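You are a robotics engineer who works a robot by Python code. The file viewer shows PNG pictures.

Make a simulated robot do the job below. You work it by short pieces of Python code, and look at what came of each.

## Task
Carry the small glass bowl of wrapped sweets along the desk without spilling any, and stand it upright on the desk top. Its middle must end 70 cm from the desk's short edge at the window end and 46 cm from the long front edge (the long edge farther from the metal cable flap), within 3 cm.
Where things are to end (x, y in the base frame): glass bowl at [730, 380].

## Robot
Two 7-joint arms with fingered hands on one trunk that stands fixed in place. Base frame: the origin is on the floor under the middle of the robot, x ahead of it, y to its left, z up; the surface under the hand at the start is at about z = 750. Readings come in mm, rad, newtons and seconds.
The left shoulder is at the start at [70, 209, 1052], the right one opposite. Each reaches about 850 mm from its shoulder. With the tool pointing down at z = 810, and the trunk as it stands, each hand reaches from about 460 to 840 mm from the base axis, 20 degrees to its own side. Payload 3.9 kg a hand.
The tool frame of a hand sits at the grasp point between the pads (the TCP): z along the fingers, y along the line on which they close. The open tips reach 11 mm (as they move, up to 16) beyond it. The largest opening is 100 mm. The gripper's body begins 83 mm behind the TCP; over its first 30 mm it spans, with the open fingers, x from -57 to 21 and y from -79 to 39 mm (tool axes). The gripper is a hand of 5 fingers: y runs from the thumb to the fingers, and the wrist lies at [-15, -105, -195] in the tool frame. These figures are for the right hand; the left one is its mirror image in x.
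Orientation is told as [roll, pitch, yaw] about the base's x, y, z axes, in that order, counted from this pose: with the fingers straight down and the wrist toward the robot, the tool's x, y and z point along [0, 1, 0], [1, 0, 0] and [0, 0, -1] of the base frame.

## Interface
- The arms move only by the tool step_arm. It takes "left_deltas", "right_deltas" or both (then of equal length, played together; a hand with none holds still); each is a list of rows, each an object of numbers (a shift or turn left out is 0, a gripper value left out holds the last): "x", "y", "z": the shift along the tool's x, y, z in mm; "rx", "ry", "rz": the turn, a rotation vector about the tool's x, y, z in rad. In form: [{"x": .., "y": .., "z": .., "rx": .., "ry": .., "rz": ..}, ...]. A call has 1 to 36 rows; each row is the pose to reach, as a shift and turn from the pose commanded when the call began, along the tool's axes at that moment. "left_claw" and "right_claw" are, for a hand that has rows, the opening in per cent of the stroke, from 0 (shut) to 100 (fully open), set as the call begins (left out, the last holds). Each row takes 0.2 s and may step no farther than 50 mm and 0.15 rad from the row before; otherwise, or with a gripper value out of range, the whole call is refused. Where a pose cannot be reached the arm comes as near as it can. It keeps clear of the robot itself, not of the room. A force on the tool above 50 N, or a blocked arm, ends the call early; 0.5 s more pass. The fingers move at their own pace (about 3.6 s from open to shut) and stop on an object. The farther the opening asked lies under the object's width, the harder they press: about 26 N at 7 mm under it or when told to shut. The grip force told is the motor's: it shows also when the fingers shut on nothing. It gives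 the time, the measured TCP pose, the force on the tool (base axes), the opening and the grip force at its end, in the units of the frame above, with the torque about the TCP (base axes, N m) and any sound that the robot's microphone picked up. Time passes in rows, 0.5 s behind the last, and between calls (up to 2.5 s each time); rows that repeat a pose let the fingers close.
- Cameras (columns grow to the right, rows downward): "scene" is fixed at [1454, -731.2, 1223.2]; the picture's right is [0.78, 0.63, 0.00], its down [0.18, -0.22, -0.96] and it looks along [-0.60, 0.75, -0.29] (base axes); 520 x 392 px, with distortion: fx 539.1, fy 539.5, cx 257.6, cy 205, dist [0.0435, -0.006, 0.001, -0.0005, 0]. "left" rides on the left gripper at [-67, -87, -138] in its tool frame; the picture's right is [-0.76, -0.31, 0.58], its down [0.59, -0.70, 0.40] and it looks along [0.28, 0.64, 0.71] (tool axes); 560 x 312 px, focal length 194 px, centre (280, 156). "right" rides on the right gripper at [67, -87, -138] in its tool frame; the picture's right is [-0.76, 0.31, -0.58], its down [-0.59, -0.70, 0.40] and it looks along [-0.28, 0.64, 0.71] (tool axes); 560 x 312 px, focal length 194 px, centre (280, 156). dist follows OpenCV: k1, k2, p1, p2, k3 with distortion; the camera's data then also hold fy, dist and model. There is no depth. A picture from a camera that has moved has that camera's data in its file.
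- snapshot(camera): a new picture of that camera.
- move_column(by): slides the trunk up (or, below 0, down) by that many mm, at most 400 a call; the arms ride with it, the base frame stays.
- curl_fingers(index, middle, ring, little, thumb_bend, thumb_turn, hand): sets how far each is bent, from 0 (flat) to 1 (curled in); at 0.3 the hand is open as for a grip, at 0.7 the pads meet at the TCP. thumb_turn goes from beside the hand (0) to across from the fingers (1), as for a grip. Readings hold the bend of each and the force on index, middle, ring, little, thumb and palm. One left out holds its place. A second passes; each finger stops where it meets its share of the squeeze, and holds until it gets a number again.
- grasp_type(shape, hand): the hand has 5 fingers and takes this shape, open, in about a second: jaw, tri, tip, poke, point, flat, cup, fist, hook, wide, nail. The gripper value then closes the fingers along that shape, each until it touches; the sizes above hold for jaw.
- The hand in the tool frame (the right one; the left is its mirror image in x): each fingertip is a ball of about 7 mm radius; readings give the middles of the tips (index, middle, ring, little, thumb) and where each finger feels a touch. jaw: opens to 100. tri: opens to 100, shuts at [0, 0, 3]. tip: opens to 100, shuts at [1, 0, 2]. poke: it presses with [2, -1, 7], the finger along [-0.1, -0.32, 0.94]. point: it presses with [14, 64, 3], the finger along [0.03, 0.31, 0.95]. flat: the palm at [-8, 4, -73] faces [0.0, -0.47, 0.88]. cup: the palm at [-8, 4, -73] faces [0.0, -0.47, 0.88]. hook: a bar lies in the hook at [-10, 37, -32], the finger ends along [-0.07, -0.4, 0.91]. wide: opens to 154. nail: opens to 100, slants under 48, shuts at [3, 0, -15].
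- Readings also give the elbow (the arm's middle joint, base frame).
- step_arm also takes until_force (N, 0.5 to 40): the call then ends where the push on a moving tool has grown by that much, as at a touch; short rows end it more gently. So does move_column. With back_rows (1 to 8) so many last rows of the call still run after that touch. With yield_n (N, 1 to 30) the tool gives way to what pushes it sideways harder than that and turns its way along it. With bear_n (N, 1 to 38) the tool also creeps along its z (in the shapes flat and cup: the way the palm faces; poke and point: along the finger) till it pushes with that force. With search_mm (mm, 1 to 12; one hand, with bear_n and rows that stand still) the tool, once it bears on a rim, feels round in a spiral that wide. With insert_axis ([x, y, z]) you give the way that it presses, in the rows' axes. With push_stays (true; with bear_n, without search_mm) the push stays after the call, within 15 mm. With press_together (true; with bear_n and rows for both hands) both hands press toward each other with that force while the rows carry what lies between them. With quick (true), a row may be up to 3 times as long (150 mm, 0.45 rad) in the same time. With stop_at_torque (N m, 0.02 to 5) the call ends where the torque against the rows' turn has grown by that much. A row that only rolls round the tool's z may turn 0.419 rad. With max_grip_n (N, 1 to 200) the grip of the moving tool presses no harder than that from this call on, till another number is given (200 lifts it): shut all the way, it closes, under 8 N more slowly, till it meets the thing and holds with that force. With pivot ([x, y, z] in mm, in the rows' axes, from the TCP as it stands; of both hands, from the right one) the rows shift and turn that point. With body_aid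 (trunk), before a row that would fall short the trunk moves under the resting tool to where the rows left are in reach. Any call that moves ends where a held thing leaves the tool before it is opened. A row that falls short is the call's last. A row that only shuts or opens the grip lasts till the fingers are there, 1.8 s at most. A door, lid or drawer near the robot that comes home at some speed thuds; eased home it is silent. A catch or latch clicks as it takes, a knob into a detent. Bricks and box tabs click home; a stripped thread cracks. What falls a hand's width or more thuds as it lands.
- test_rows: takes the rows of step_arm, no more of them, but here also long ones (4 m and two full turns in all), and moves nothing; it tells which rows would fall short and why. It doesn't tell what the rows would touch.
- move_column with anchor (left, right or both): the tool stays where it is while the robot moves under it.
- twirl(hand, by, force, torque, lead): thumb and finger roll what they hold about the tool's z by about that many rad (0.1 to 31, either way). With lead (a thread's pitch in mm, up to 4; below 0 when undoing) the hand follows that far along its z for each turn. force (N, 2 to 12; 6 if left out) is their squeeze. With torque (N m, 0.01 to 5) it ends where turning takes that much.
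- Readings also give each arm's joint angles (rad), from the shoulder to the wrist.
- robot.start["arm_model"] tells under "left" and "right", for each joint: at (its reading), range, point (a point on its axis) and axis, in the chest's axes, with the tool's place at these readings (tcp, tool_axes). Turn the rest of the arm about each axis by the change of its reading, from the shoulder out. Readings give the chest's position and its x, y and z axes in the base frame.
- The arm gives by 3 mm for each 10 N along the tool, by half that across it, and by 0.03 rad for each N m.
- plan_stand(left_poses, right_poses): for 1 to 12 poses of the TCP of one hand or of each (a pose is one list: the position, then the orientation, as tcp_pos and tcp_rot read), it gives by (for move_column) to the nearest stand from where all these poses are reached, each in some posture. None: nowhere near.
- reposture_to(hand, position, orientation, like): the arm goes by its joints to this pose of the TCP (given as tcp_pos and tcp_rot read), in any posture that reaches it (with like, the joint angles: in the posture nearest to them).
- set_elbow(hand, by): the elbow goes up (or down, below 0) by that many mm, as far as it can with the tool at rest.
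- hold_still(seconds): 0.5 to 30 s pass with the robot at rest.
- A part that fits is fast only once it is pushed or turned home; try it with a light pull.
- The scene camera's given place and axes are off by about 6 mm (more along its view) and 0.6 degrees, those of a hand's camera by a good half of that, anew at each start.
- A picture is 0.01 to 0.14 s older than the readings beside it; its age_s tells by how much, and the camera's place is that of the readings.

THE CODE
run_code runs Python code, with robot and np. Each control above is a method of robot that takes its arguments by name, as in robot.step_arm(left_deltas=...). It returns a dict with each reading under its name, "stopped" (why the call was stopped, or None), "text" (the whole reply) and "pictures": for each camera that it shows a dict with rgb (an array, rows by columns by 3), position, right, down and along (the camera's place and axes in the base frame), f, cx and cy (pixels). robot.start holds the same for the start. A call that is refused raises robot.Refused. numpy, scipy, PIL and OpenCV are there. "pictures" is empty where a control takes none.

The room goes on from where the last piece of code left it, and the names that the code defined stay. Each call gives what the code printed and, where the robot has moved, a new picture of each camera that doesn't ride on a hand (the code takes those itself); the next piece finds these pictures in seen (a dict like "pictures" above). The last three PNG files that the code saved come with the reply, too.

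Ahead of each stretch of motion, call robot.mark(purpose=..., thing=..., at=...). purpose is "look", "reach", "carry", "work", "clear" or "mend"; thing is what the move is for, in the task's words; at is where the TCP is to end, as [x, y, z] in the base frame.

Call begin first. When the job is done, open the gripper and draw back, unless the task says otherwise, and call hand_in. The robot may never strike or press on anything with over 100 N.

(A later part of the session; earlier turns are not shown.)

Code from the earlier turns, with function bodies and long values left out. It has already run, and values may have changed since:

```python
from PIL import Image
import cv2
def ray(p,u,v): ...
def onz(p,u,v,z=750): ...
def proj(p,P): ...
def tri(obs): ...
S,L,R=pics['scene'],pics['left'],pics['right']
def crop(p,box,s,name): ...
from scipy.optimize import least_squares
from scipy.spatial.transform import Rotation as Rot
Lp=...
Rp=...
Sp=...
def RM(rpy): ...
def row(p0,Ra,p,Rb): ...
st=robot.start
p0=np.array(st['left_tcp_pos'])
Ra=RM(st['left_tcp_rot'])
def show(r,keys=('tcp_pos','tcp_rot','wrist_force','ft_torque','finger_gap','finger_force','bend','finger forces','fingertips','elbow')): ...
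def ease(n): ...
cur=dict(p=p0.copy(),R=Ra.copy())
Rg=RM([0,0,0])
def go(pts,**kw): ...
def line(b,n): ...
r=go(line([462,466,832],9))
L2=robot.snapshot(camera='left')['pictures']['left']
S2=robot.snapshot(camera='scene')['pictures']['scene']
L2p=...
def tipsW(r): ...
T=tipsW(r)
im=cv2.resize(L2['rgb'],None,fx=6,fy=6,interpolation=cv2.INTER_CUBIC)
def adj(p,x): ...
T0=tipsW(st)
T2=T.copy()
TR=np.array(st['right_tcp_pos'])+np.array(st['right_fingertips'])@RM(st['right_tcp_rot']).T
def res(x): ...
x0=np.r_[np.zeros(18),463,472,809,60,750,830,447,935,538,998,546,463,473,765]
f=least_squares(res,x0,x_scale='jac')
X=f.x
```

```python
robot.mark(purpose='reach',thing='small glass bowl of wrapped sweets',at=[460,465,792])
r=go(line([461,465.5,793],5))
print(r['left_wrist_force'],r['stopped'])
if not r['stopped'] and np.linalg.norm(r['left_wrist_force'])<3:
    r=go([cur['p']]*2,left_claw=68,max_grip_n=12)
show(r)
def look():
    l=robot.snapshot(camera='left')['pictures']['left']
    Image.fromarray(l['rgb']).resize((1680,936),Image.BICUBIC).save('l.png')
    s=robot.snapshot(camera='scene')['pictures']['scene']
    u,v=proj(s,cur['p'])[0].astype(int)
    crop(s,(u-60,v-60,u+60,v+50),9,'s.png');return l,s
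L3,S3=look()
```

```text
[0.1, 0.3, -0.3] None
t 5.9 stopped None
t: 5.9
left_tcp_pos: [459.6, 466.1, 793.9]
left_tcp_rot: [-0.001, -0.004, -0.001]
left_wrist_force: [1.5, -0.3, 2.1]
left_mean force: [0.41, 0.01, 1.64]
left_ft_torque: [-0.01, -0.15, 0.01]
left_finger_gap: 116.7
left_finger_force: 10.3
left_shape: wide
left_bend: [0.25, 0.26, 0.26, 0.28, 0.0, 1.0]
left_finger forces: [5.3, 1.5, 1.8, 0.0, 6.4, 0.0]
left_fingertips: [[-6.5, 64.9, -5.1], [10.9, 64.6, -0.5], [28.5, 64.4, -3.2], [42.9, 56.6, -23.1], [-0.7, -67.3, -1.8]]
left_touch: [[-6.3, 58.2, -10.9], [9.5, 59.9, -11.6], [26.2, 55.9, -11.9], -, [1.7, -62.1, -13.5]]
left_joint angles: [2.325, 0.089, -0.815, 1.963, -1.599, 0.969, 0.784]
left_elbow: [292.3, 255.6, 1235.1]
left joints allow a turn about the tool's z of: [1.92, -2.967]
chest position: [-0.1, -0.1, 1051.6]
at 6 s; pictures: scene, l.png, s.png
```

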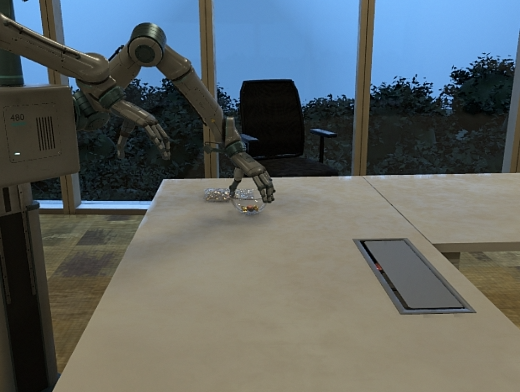

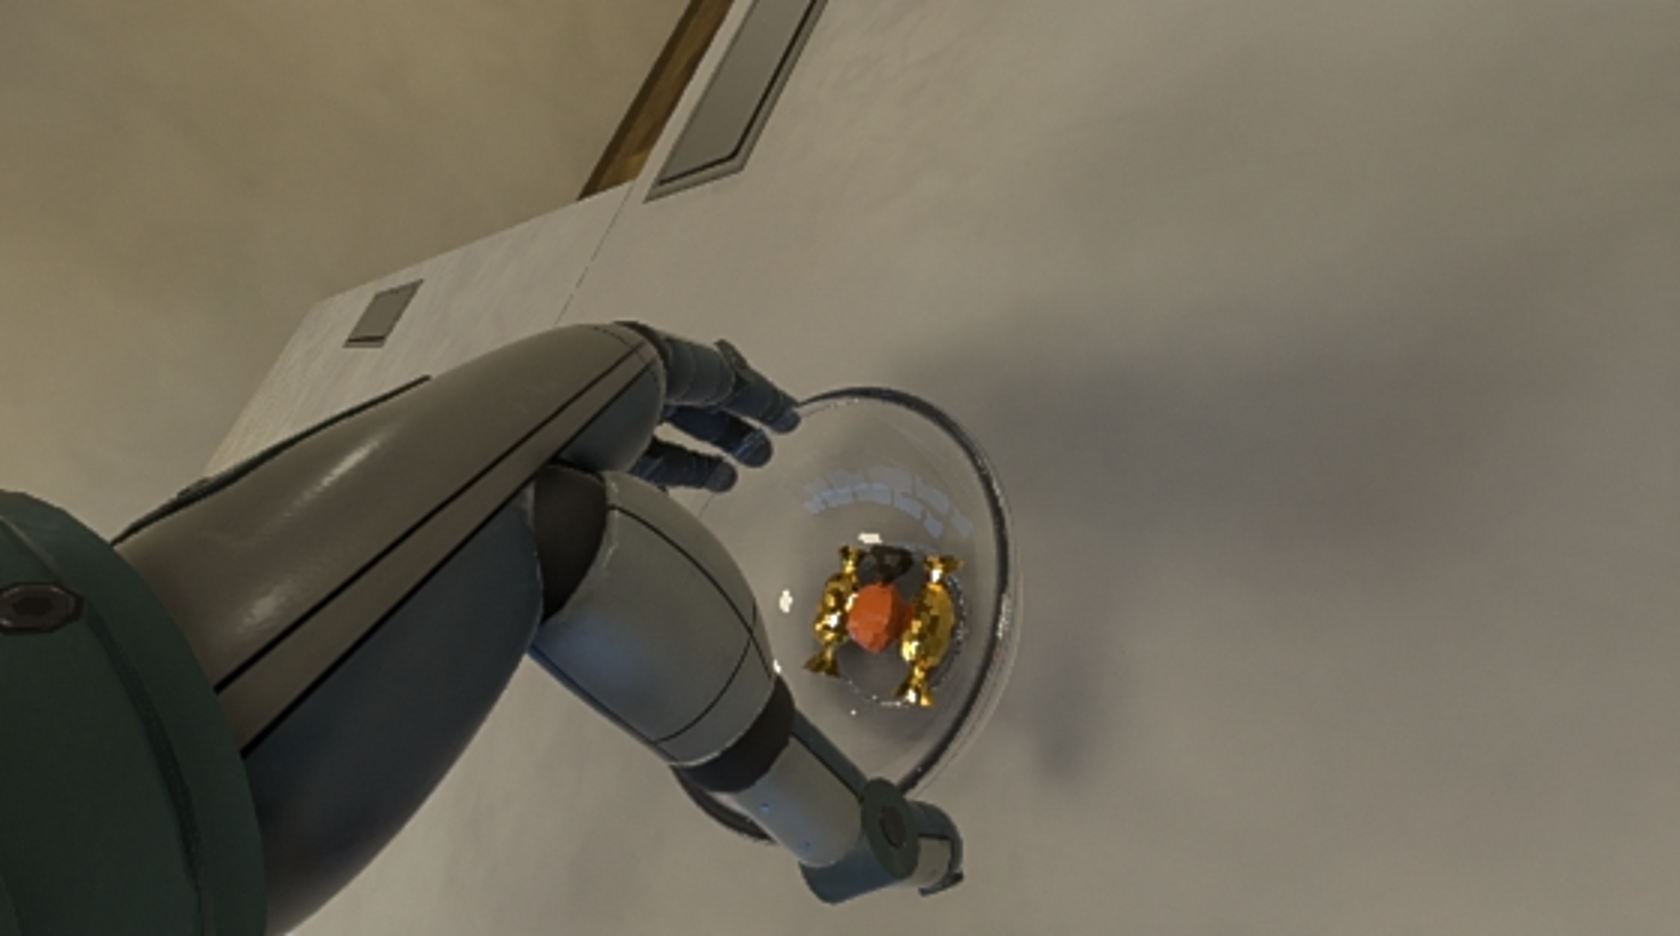

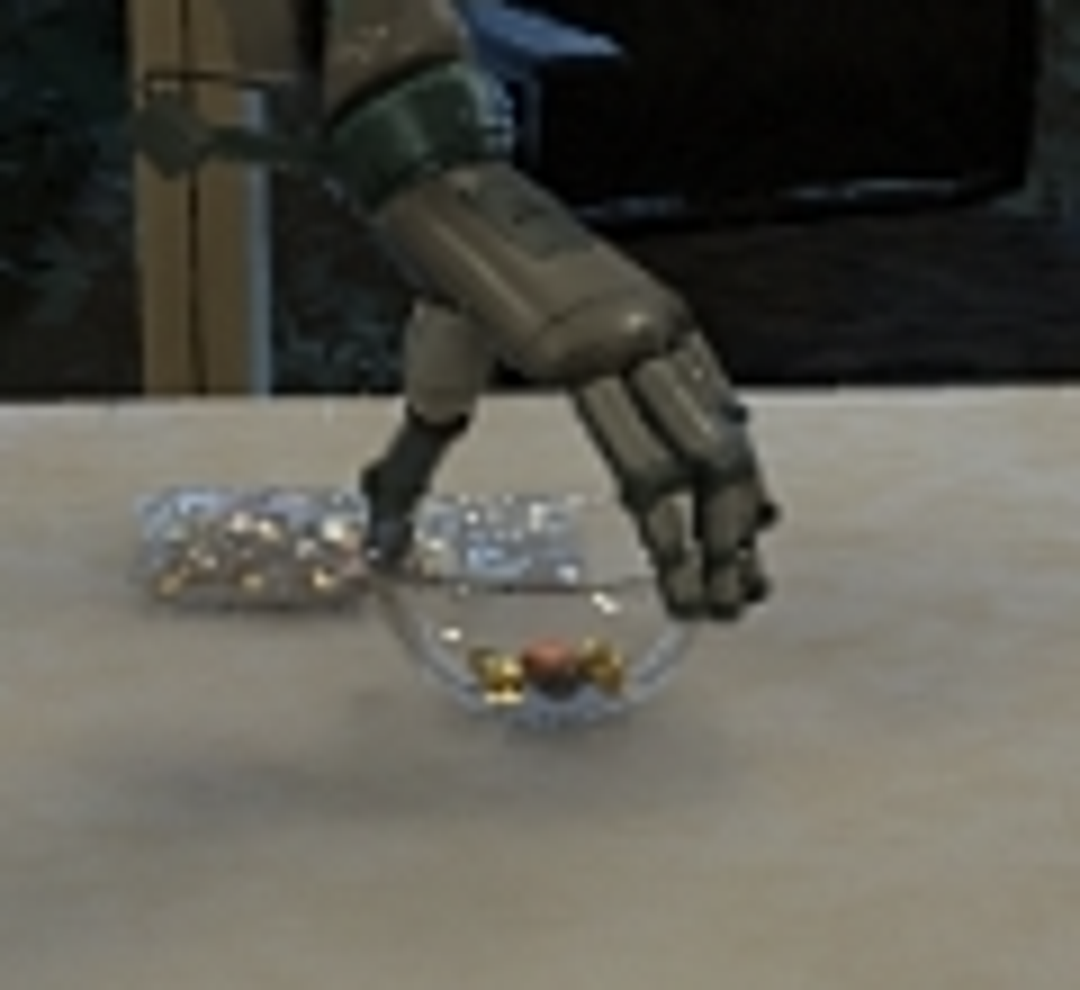

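```python
robot.mark(purpose='carry',thing='small glass bowl of wrapped sweets',at=[731,376,794])
r=go(line([461,465.5,825],5));show(r)
L4,S4=look()
```

```text
t 7.3 stopped None
t: 7.3
left_tcp_pos: [459.4, 464.2, 824.4]
left_tcp_rot: [0.001, 0.0, 0.0]
left_wrist_force: [-0.8, 0.3, -3.0]
left_ft_torque: [0.0, -0.01, 0.0]
left_finger_gap: 112.5
left_finger_force: 12.2
left_shape: wide
left_bend: [0.25, 0.26, 0.27, 0.29, 0.0, 1.0]
left_finger forces: [8.7, 4.9, 3.5, 0.0, 17.8, 0.0]
left_fingertips: [[-7.0, 63.2, -5.2], [11.3, 64.7, -0.1], [27.6, 62.6, -2.9], [42.4, 54.5, -20.8], [1.2, -66.4, -0.7]]
left_touch: [[-6.5, 58.6, -9.6], [9.7, 59.6, -10.6], [26.9, 56.3, -11.2], -, [1.0, -60.5, -13.9]]
left_joint angles: [2.384, 0.033, -0.859, 1.981, -1.693, 0.99, 0.873]
left_elbow: [281.8, 243.1, 1248.3]
left joints allow a turn about the tool's z of: [1.745, -0.873]
chest position: [0.2, 0.3, 1051.5]
at 7 s; pictures: scene, l.png, s.png
```

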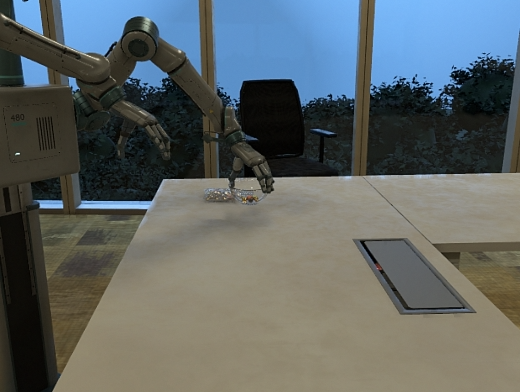

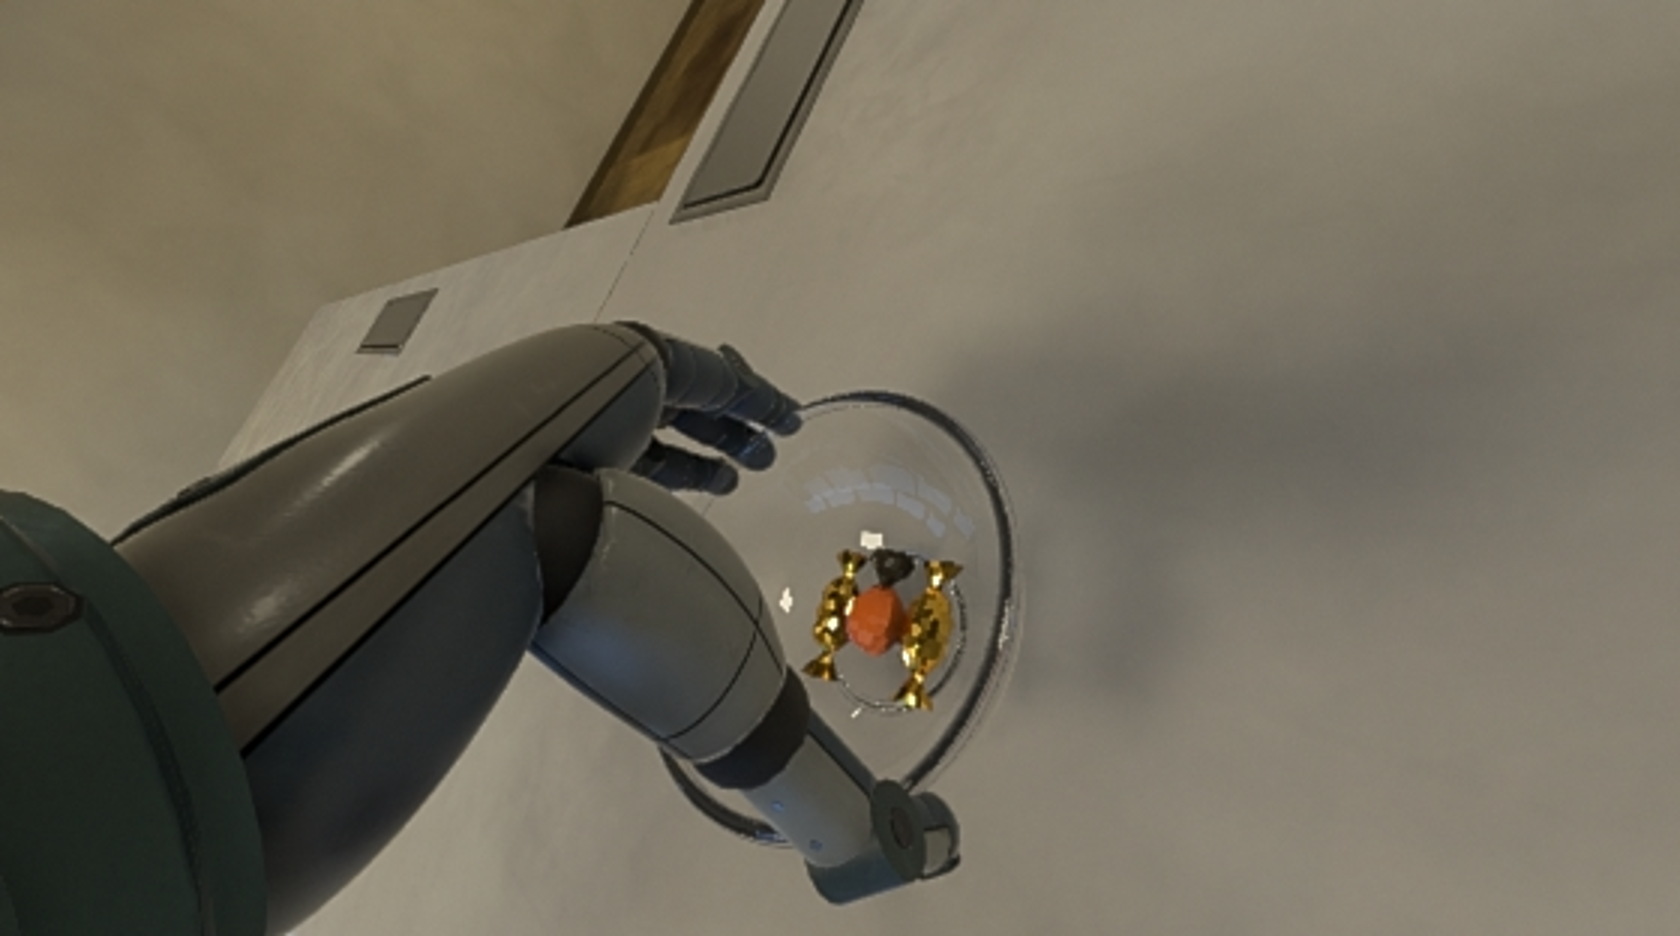

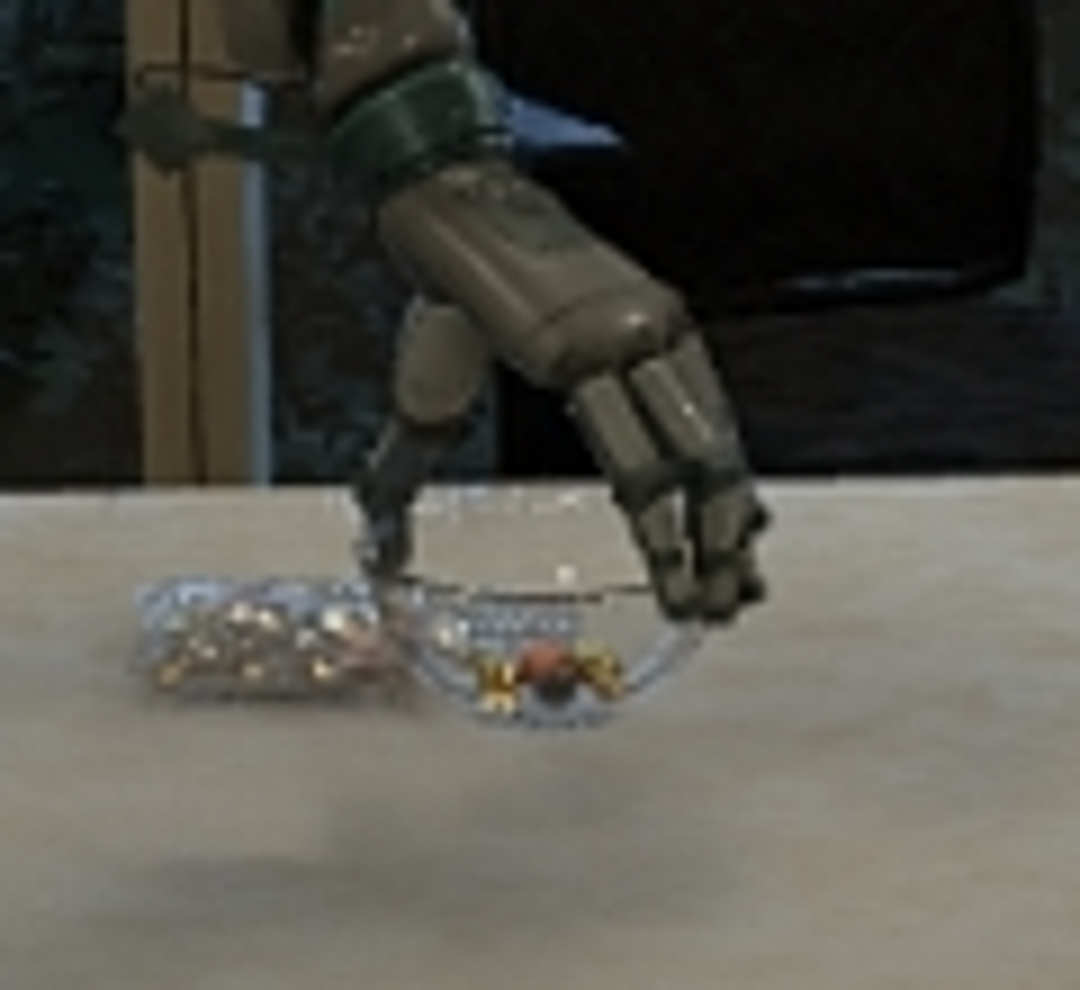

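```python
robot.mark(purpose='carry',thing='small glass bowl of wrapped sweets',at=[731.5,376,794])
pts=line([732.5,376.5,825],14)
pts.append(pts[-1].copy())
for p,z in zip(pts[-5:],(824,821,815,808,803)): p[2]=z
r=go(pts);print(r['stopped'],r['left_tcp_pos'],r['left_wrist_force'],r.get('left_touch'))
if not r['stopped'] and r['left_wrist_force'][2]<-1:
    r=go([[732.5,376.5,z] for z in (800,798,796,794.5,793,791.5,790,789)],until_force=3)
show(r)
L5,S5=look()
```

```text
None [731.2, 377.0, 802.6] [0.8, 0.6, -1.6] [[-6.7, 58.2, -10.2], [10.1, 58.4, -9.6], [25.7, 55.4, -10.3], None, [0.9, -62.5, -14.5]]
t 12.6 stopped stopped in row 7 (left hand): the force on the tool changed by as much as was asked; the commanded pose now lies on the row's line, as far along as the tool got
t: 12.6
left_tcp_pos: [731.7, 375.3, 795.0]
left_tcp_rot: [0.001, -0.002, 0.0]
left_wrist_force: [0.0, -0.4, 0.4]
left_ft_torque: [0.02, -0.05, 0.01]
left_finger_gap: 111.6
left_finger_force: 11.7
left_shape: wide
left_bend: [0.24, 0.26, 0.28, 0.29, 0.0, 0.99]
left_finger forces: [6.8, 6.2, 4.1, 0.0, 16.9, 0.0]
left_fingertips: [[-5.7, 64.5, -3.2], [10.7, 64.8, 1.1], [28.0, 61.4, -3.3], [42.4, 54.5, -20.8], [-1.4, -66.1, -1.0]]
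left_touch: [[-5.8, 57.9, -8.8], [10.1, 58.9, -10.2], [26.3, 55.9, -9.9], -, [0.1, -62.1, -13.8]]
left_joint angles: [1.785, -0.056, -0.867, 0.908, -1.861, 0.869, 1.927]
left_elbow: [354.1, 213.4, 1094.7]
left joints allow a turn about the tool's z of: [0.524, -0.175]
chest position: [-0.1, 0.1, 1051.5]
stopped in row 7 (left hand): the force on the tool changed by as much as was asked; the commanded pose now lies on the row's line, as far along as the tool got
at 13 s; pictures: scene, l.png, s.png
```

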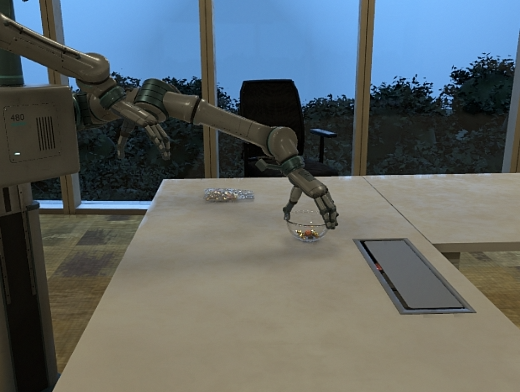

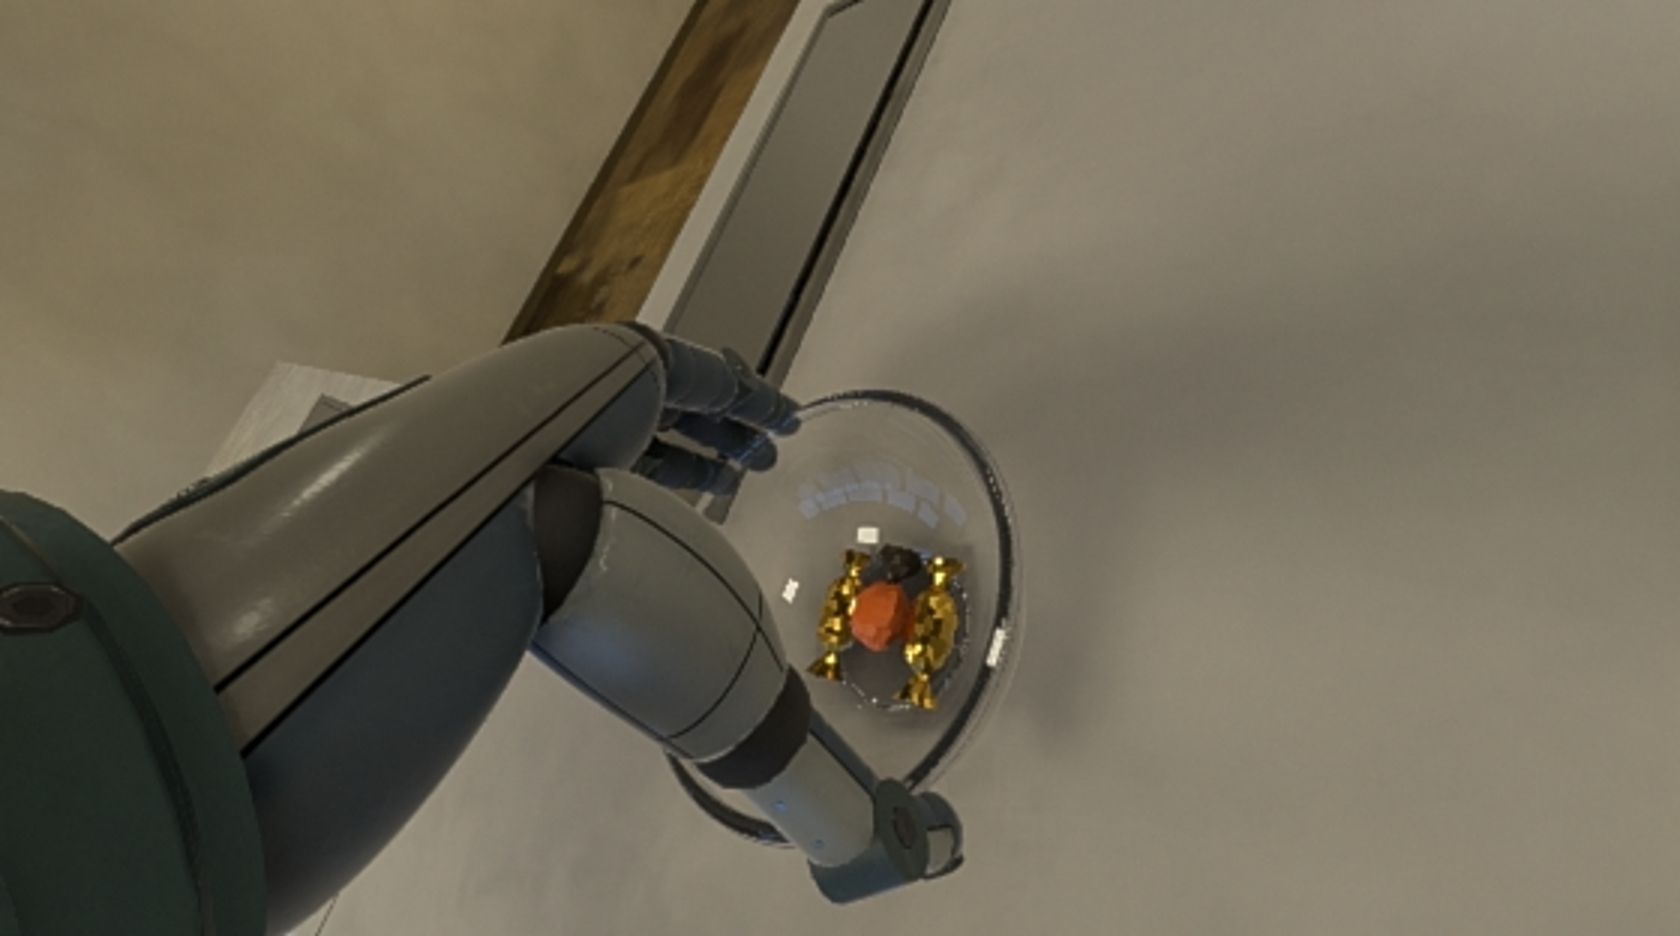

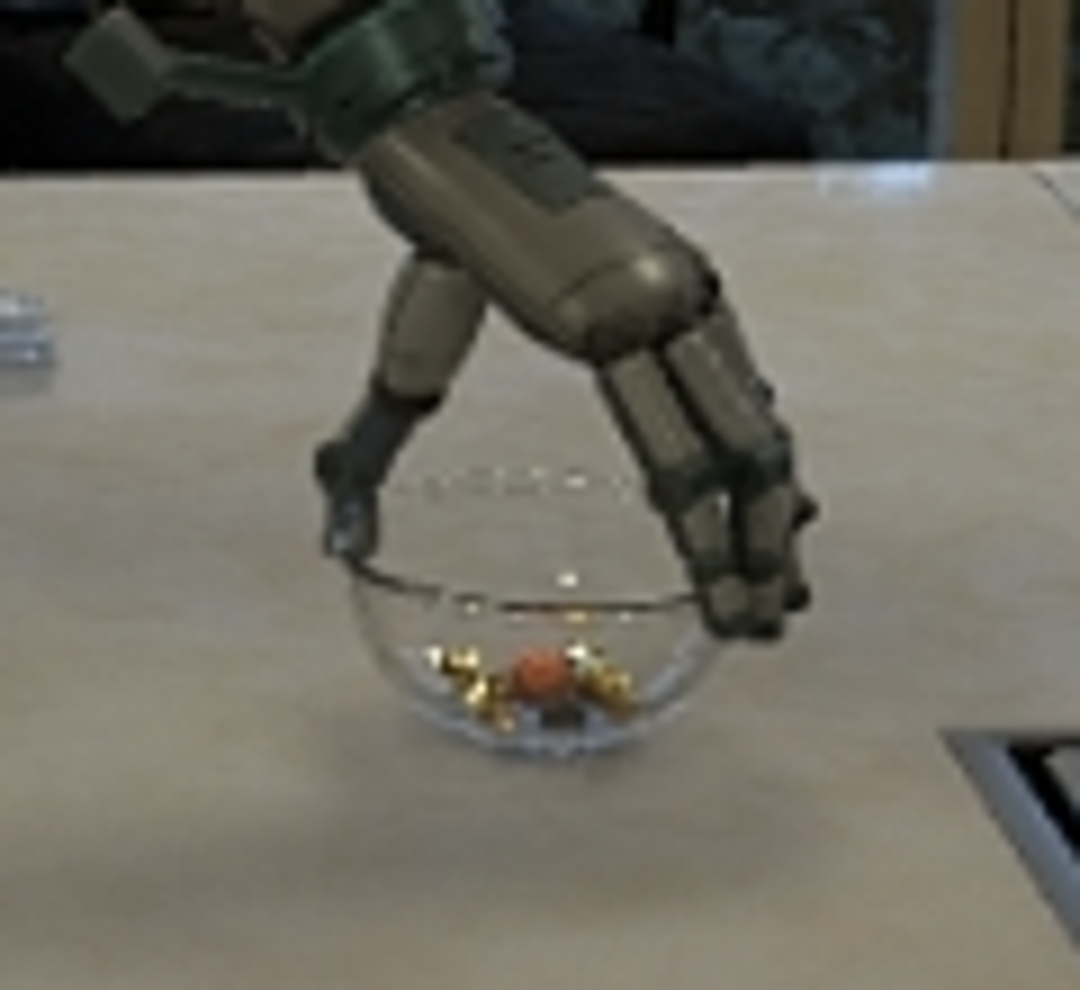

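```python
robot.mark(purpose='clear',thing='small glass bowl of wrapped sweets',at=[640,400,950])
b=cur['p'].copy()
pts=[b+d for d in ([0,0,6],[0,0,22],[-2,0,48],[-14,4,80],[-38,10,112],[-65,18,137],[-84,23,150],[-92,25,155])]
print(robot.test_rows(left_deltas=[row(cur['p'],cur['R'],p,Rg) for p in pts])['text'])
r=go([b],left_claw=100);print(r['stopped'],r['left_finger_gap'],r['left_finger forces'])
if r['left_finger_gap']>135:
    r=go(pts)
show(r)
L6=robot.snapshot(camera='left')['pictures']['left'];S6=robot.snapshot(camera='scene')['pictures']['scene']
th=np.linspace(0,2*np.pi,24,endpoint=False);C=np.stack([730+60.2*np.cos(th),380+60.2*np.sin(th),804.5+0*th],1)
im=cv2.resize(L6['rgb'],None,fx=3,fy=3,interpolation=cv2.INTER_CUBIC)
for q in (proj(adj(L6,X[6:12]),C)+.5)*3: cv2.circle(im,tuple(map(int,q)),2,(0,255,0),-1)
Image.fromarray(im).save('l.png')
crop(S6,(190,150,370,270),6,'s.png')
```

```text
every row is in reach
left fingertips at the last pose, as now bent (base frame): [[704.0, 395.0, 953.0], [703.0, 412.0, 948.0], [701.0, 429.0, 952.0], [693.0, 444.0, 970.0], [573.0, 400.0, 950.0]]
None 153.4 [0.0, 0.1, 0.0, 0.1, 0.0, 0.0]
t 15.8 stopped None
t: 15.8
left_tcp_pos: [639.1, 402.2, 948.3]
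left_tcp_rot: [0.001, -0.002, 0.0]
left_wrist_force: [-0.3, 0.3, -0.3]
left_ft_torque: [0.0, 0.01, 0.0]
left_finger_gap: 153.4
left_finger_force: 0.1
left_shape: wide
left_bend: [0.1, 0.13, 0.1, 0.0, 0.0, 1.0]
left_finger forces: [0.0, 0.1, 0.0, 0.1, 0.0, 0.0]
left_fingertips: [[-5.7, 82.8, -19.6], [11.5, 83.5, -15.7], [27.0, 84.2, -20.0], [46.8, 76.2, -41.9], [-0.1, -85.3, -14.4]]
left_joint angles: [2.232, -0.202, -0.935, 1.408, -2.007, 1.114, 1.681]
left_elbow: [306.2, 173.7, 1216.4]
left joints allow a turn about the tool's z of: [1.047, -0.175]
chest position: [-0.2, 0.1, 1051.5]
at 16 s; pictures: scene, l.png, s.png
```

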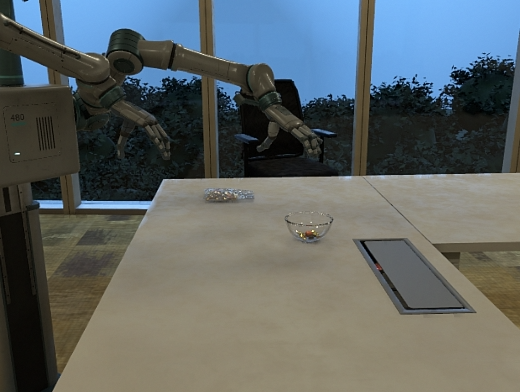

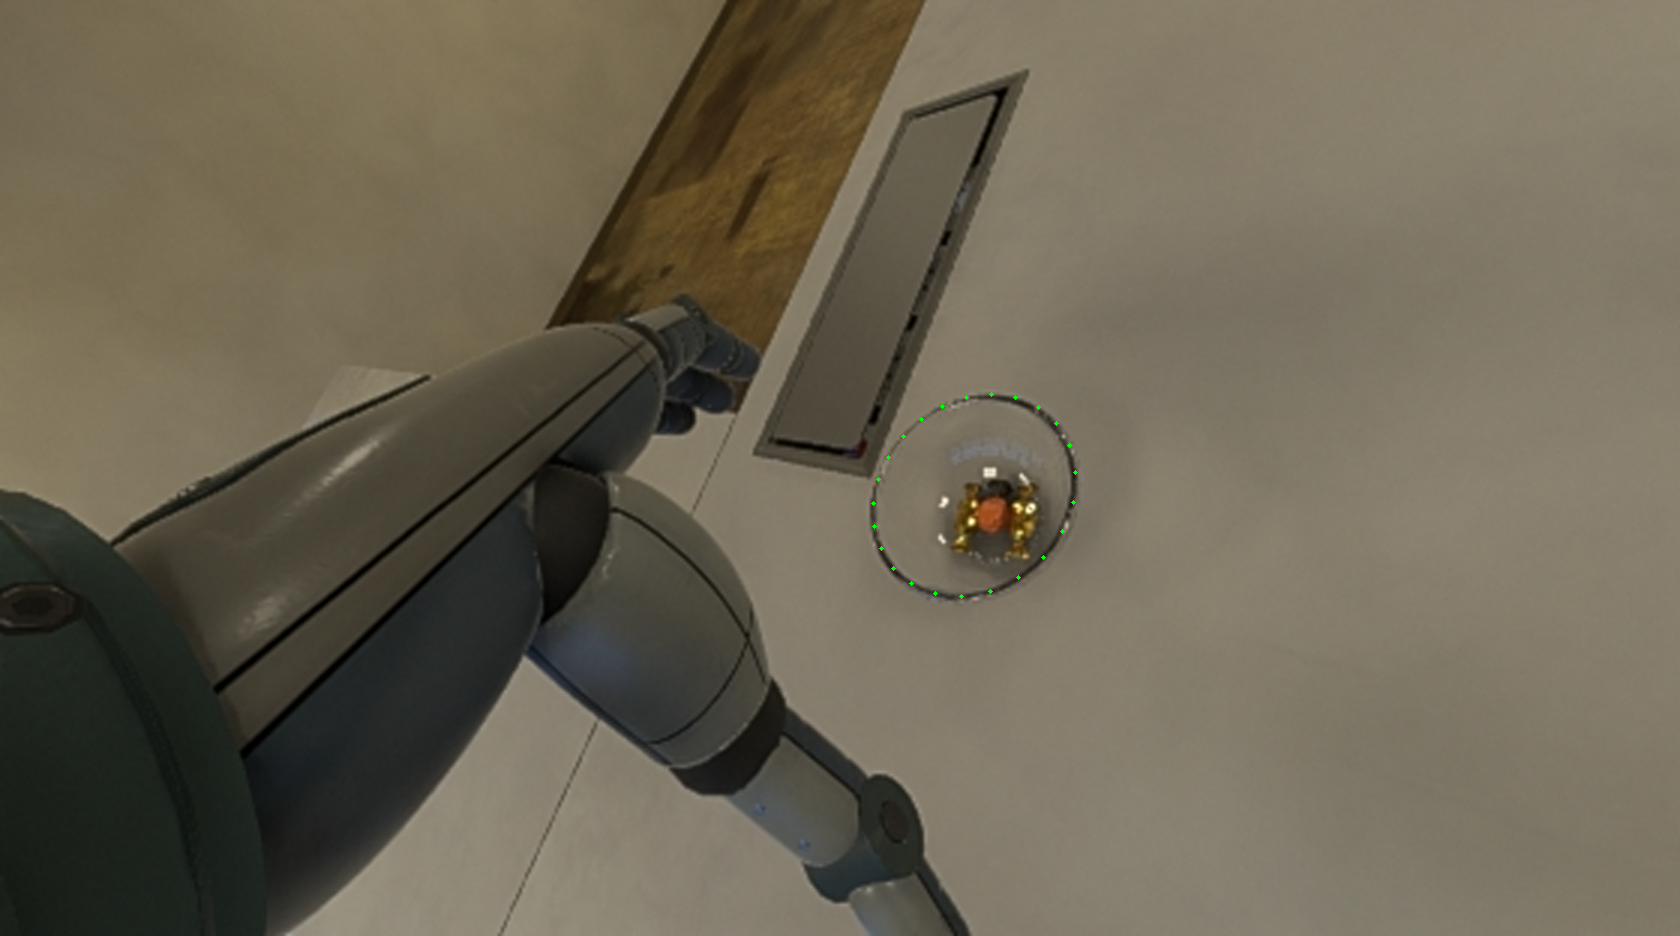

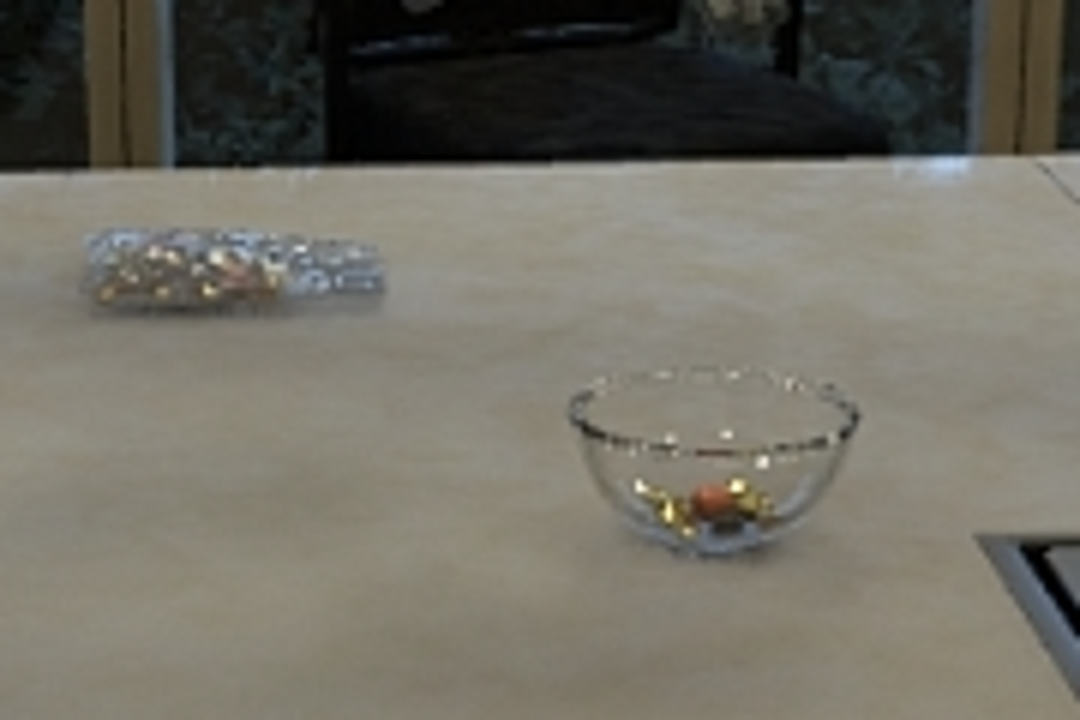

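Request:
hand_in()

```text
Handed in.
```

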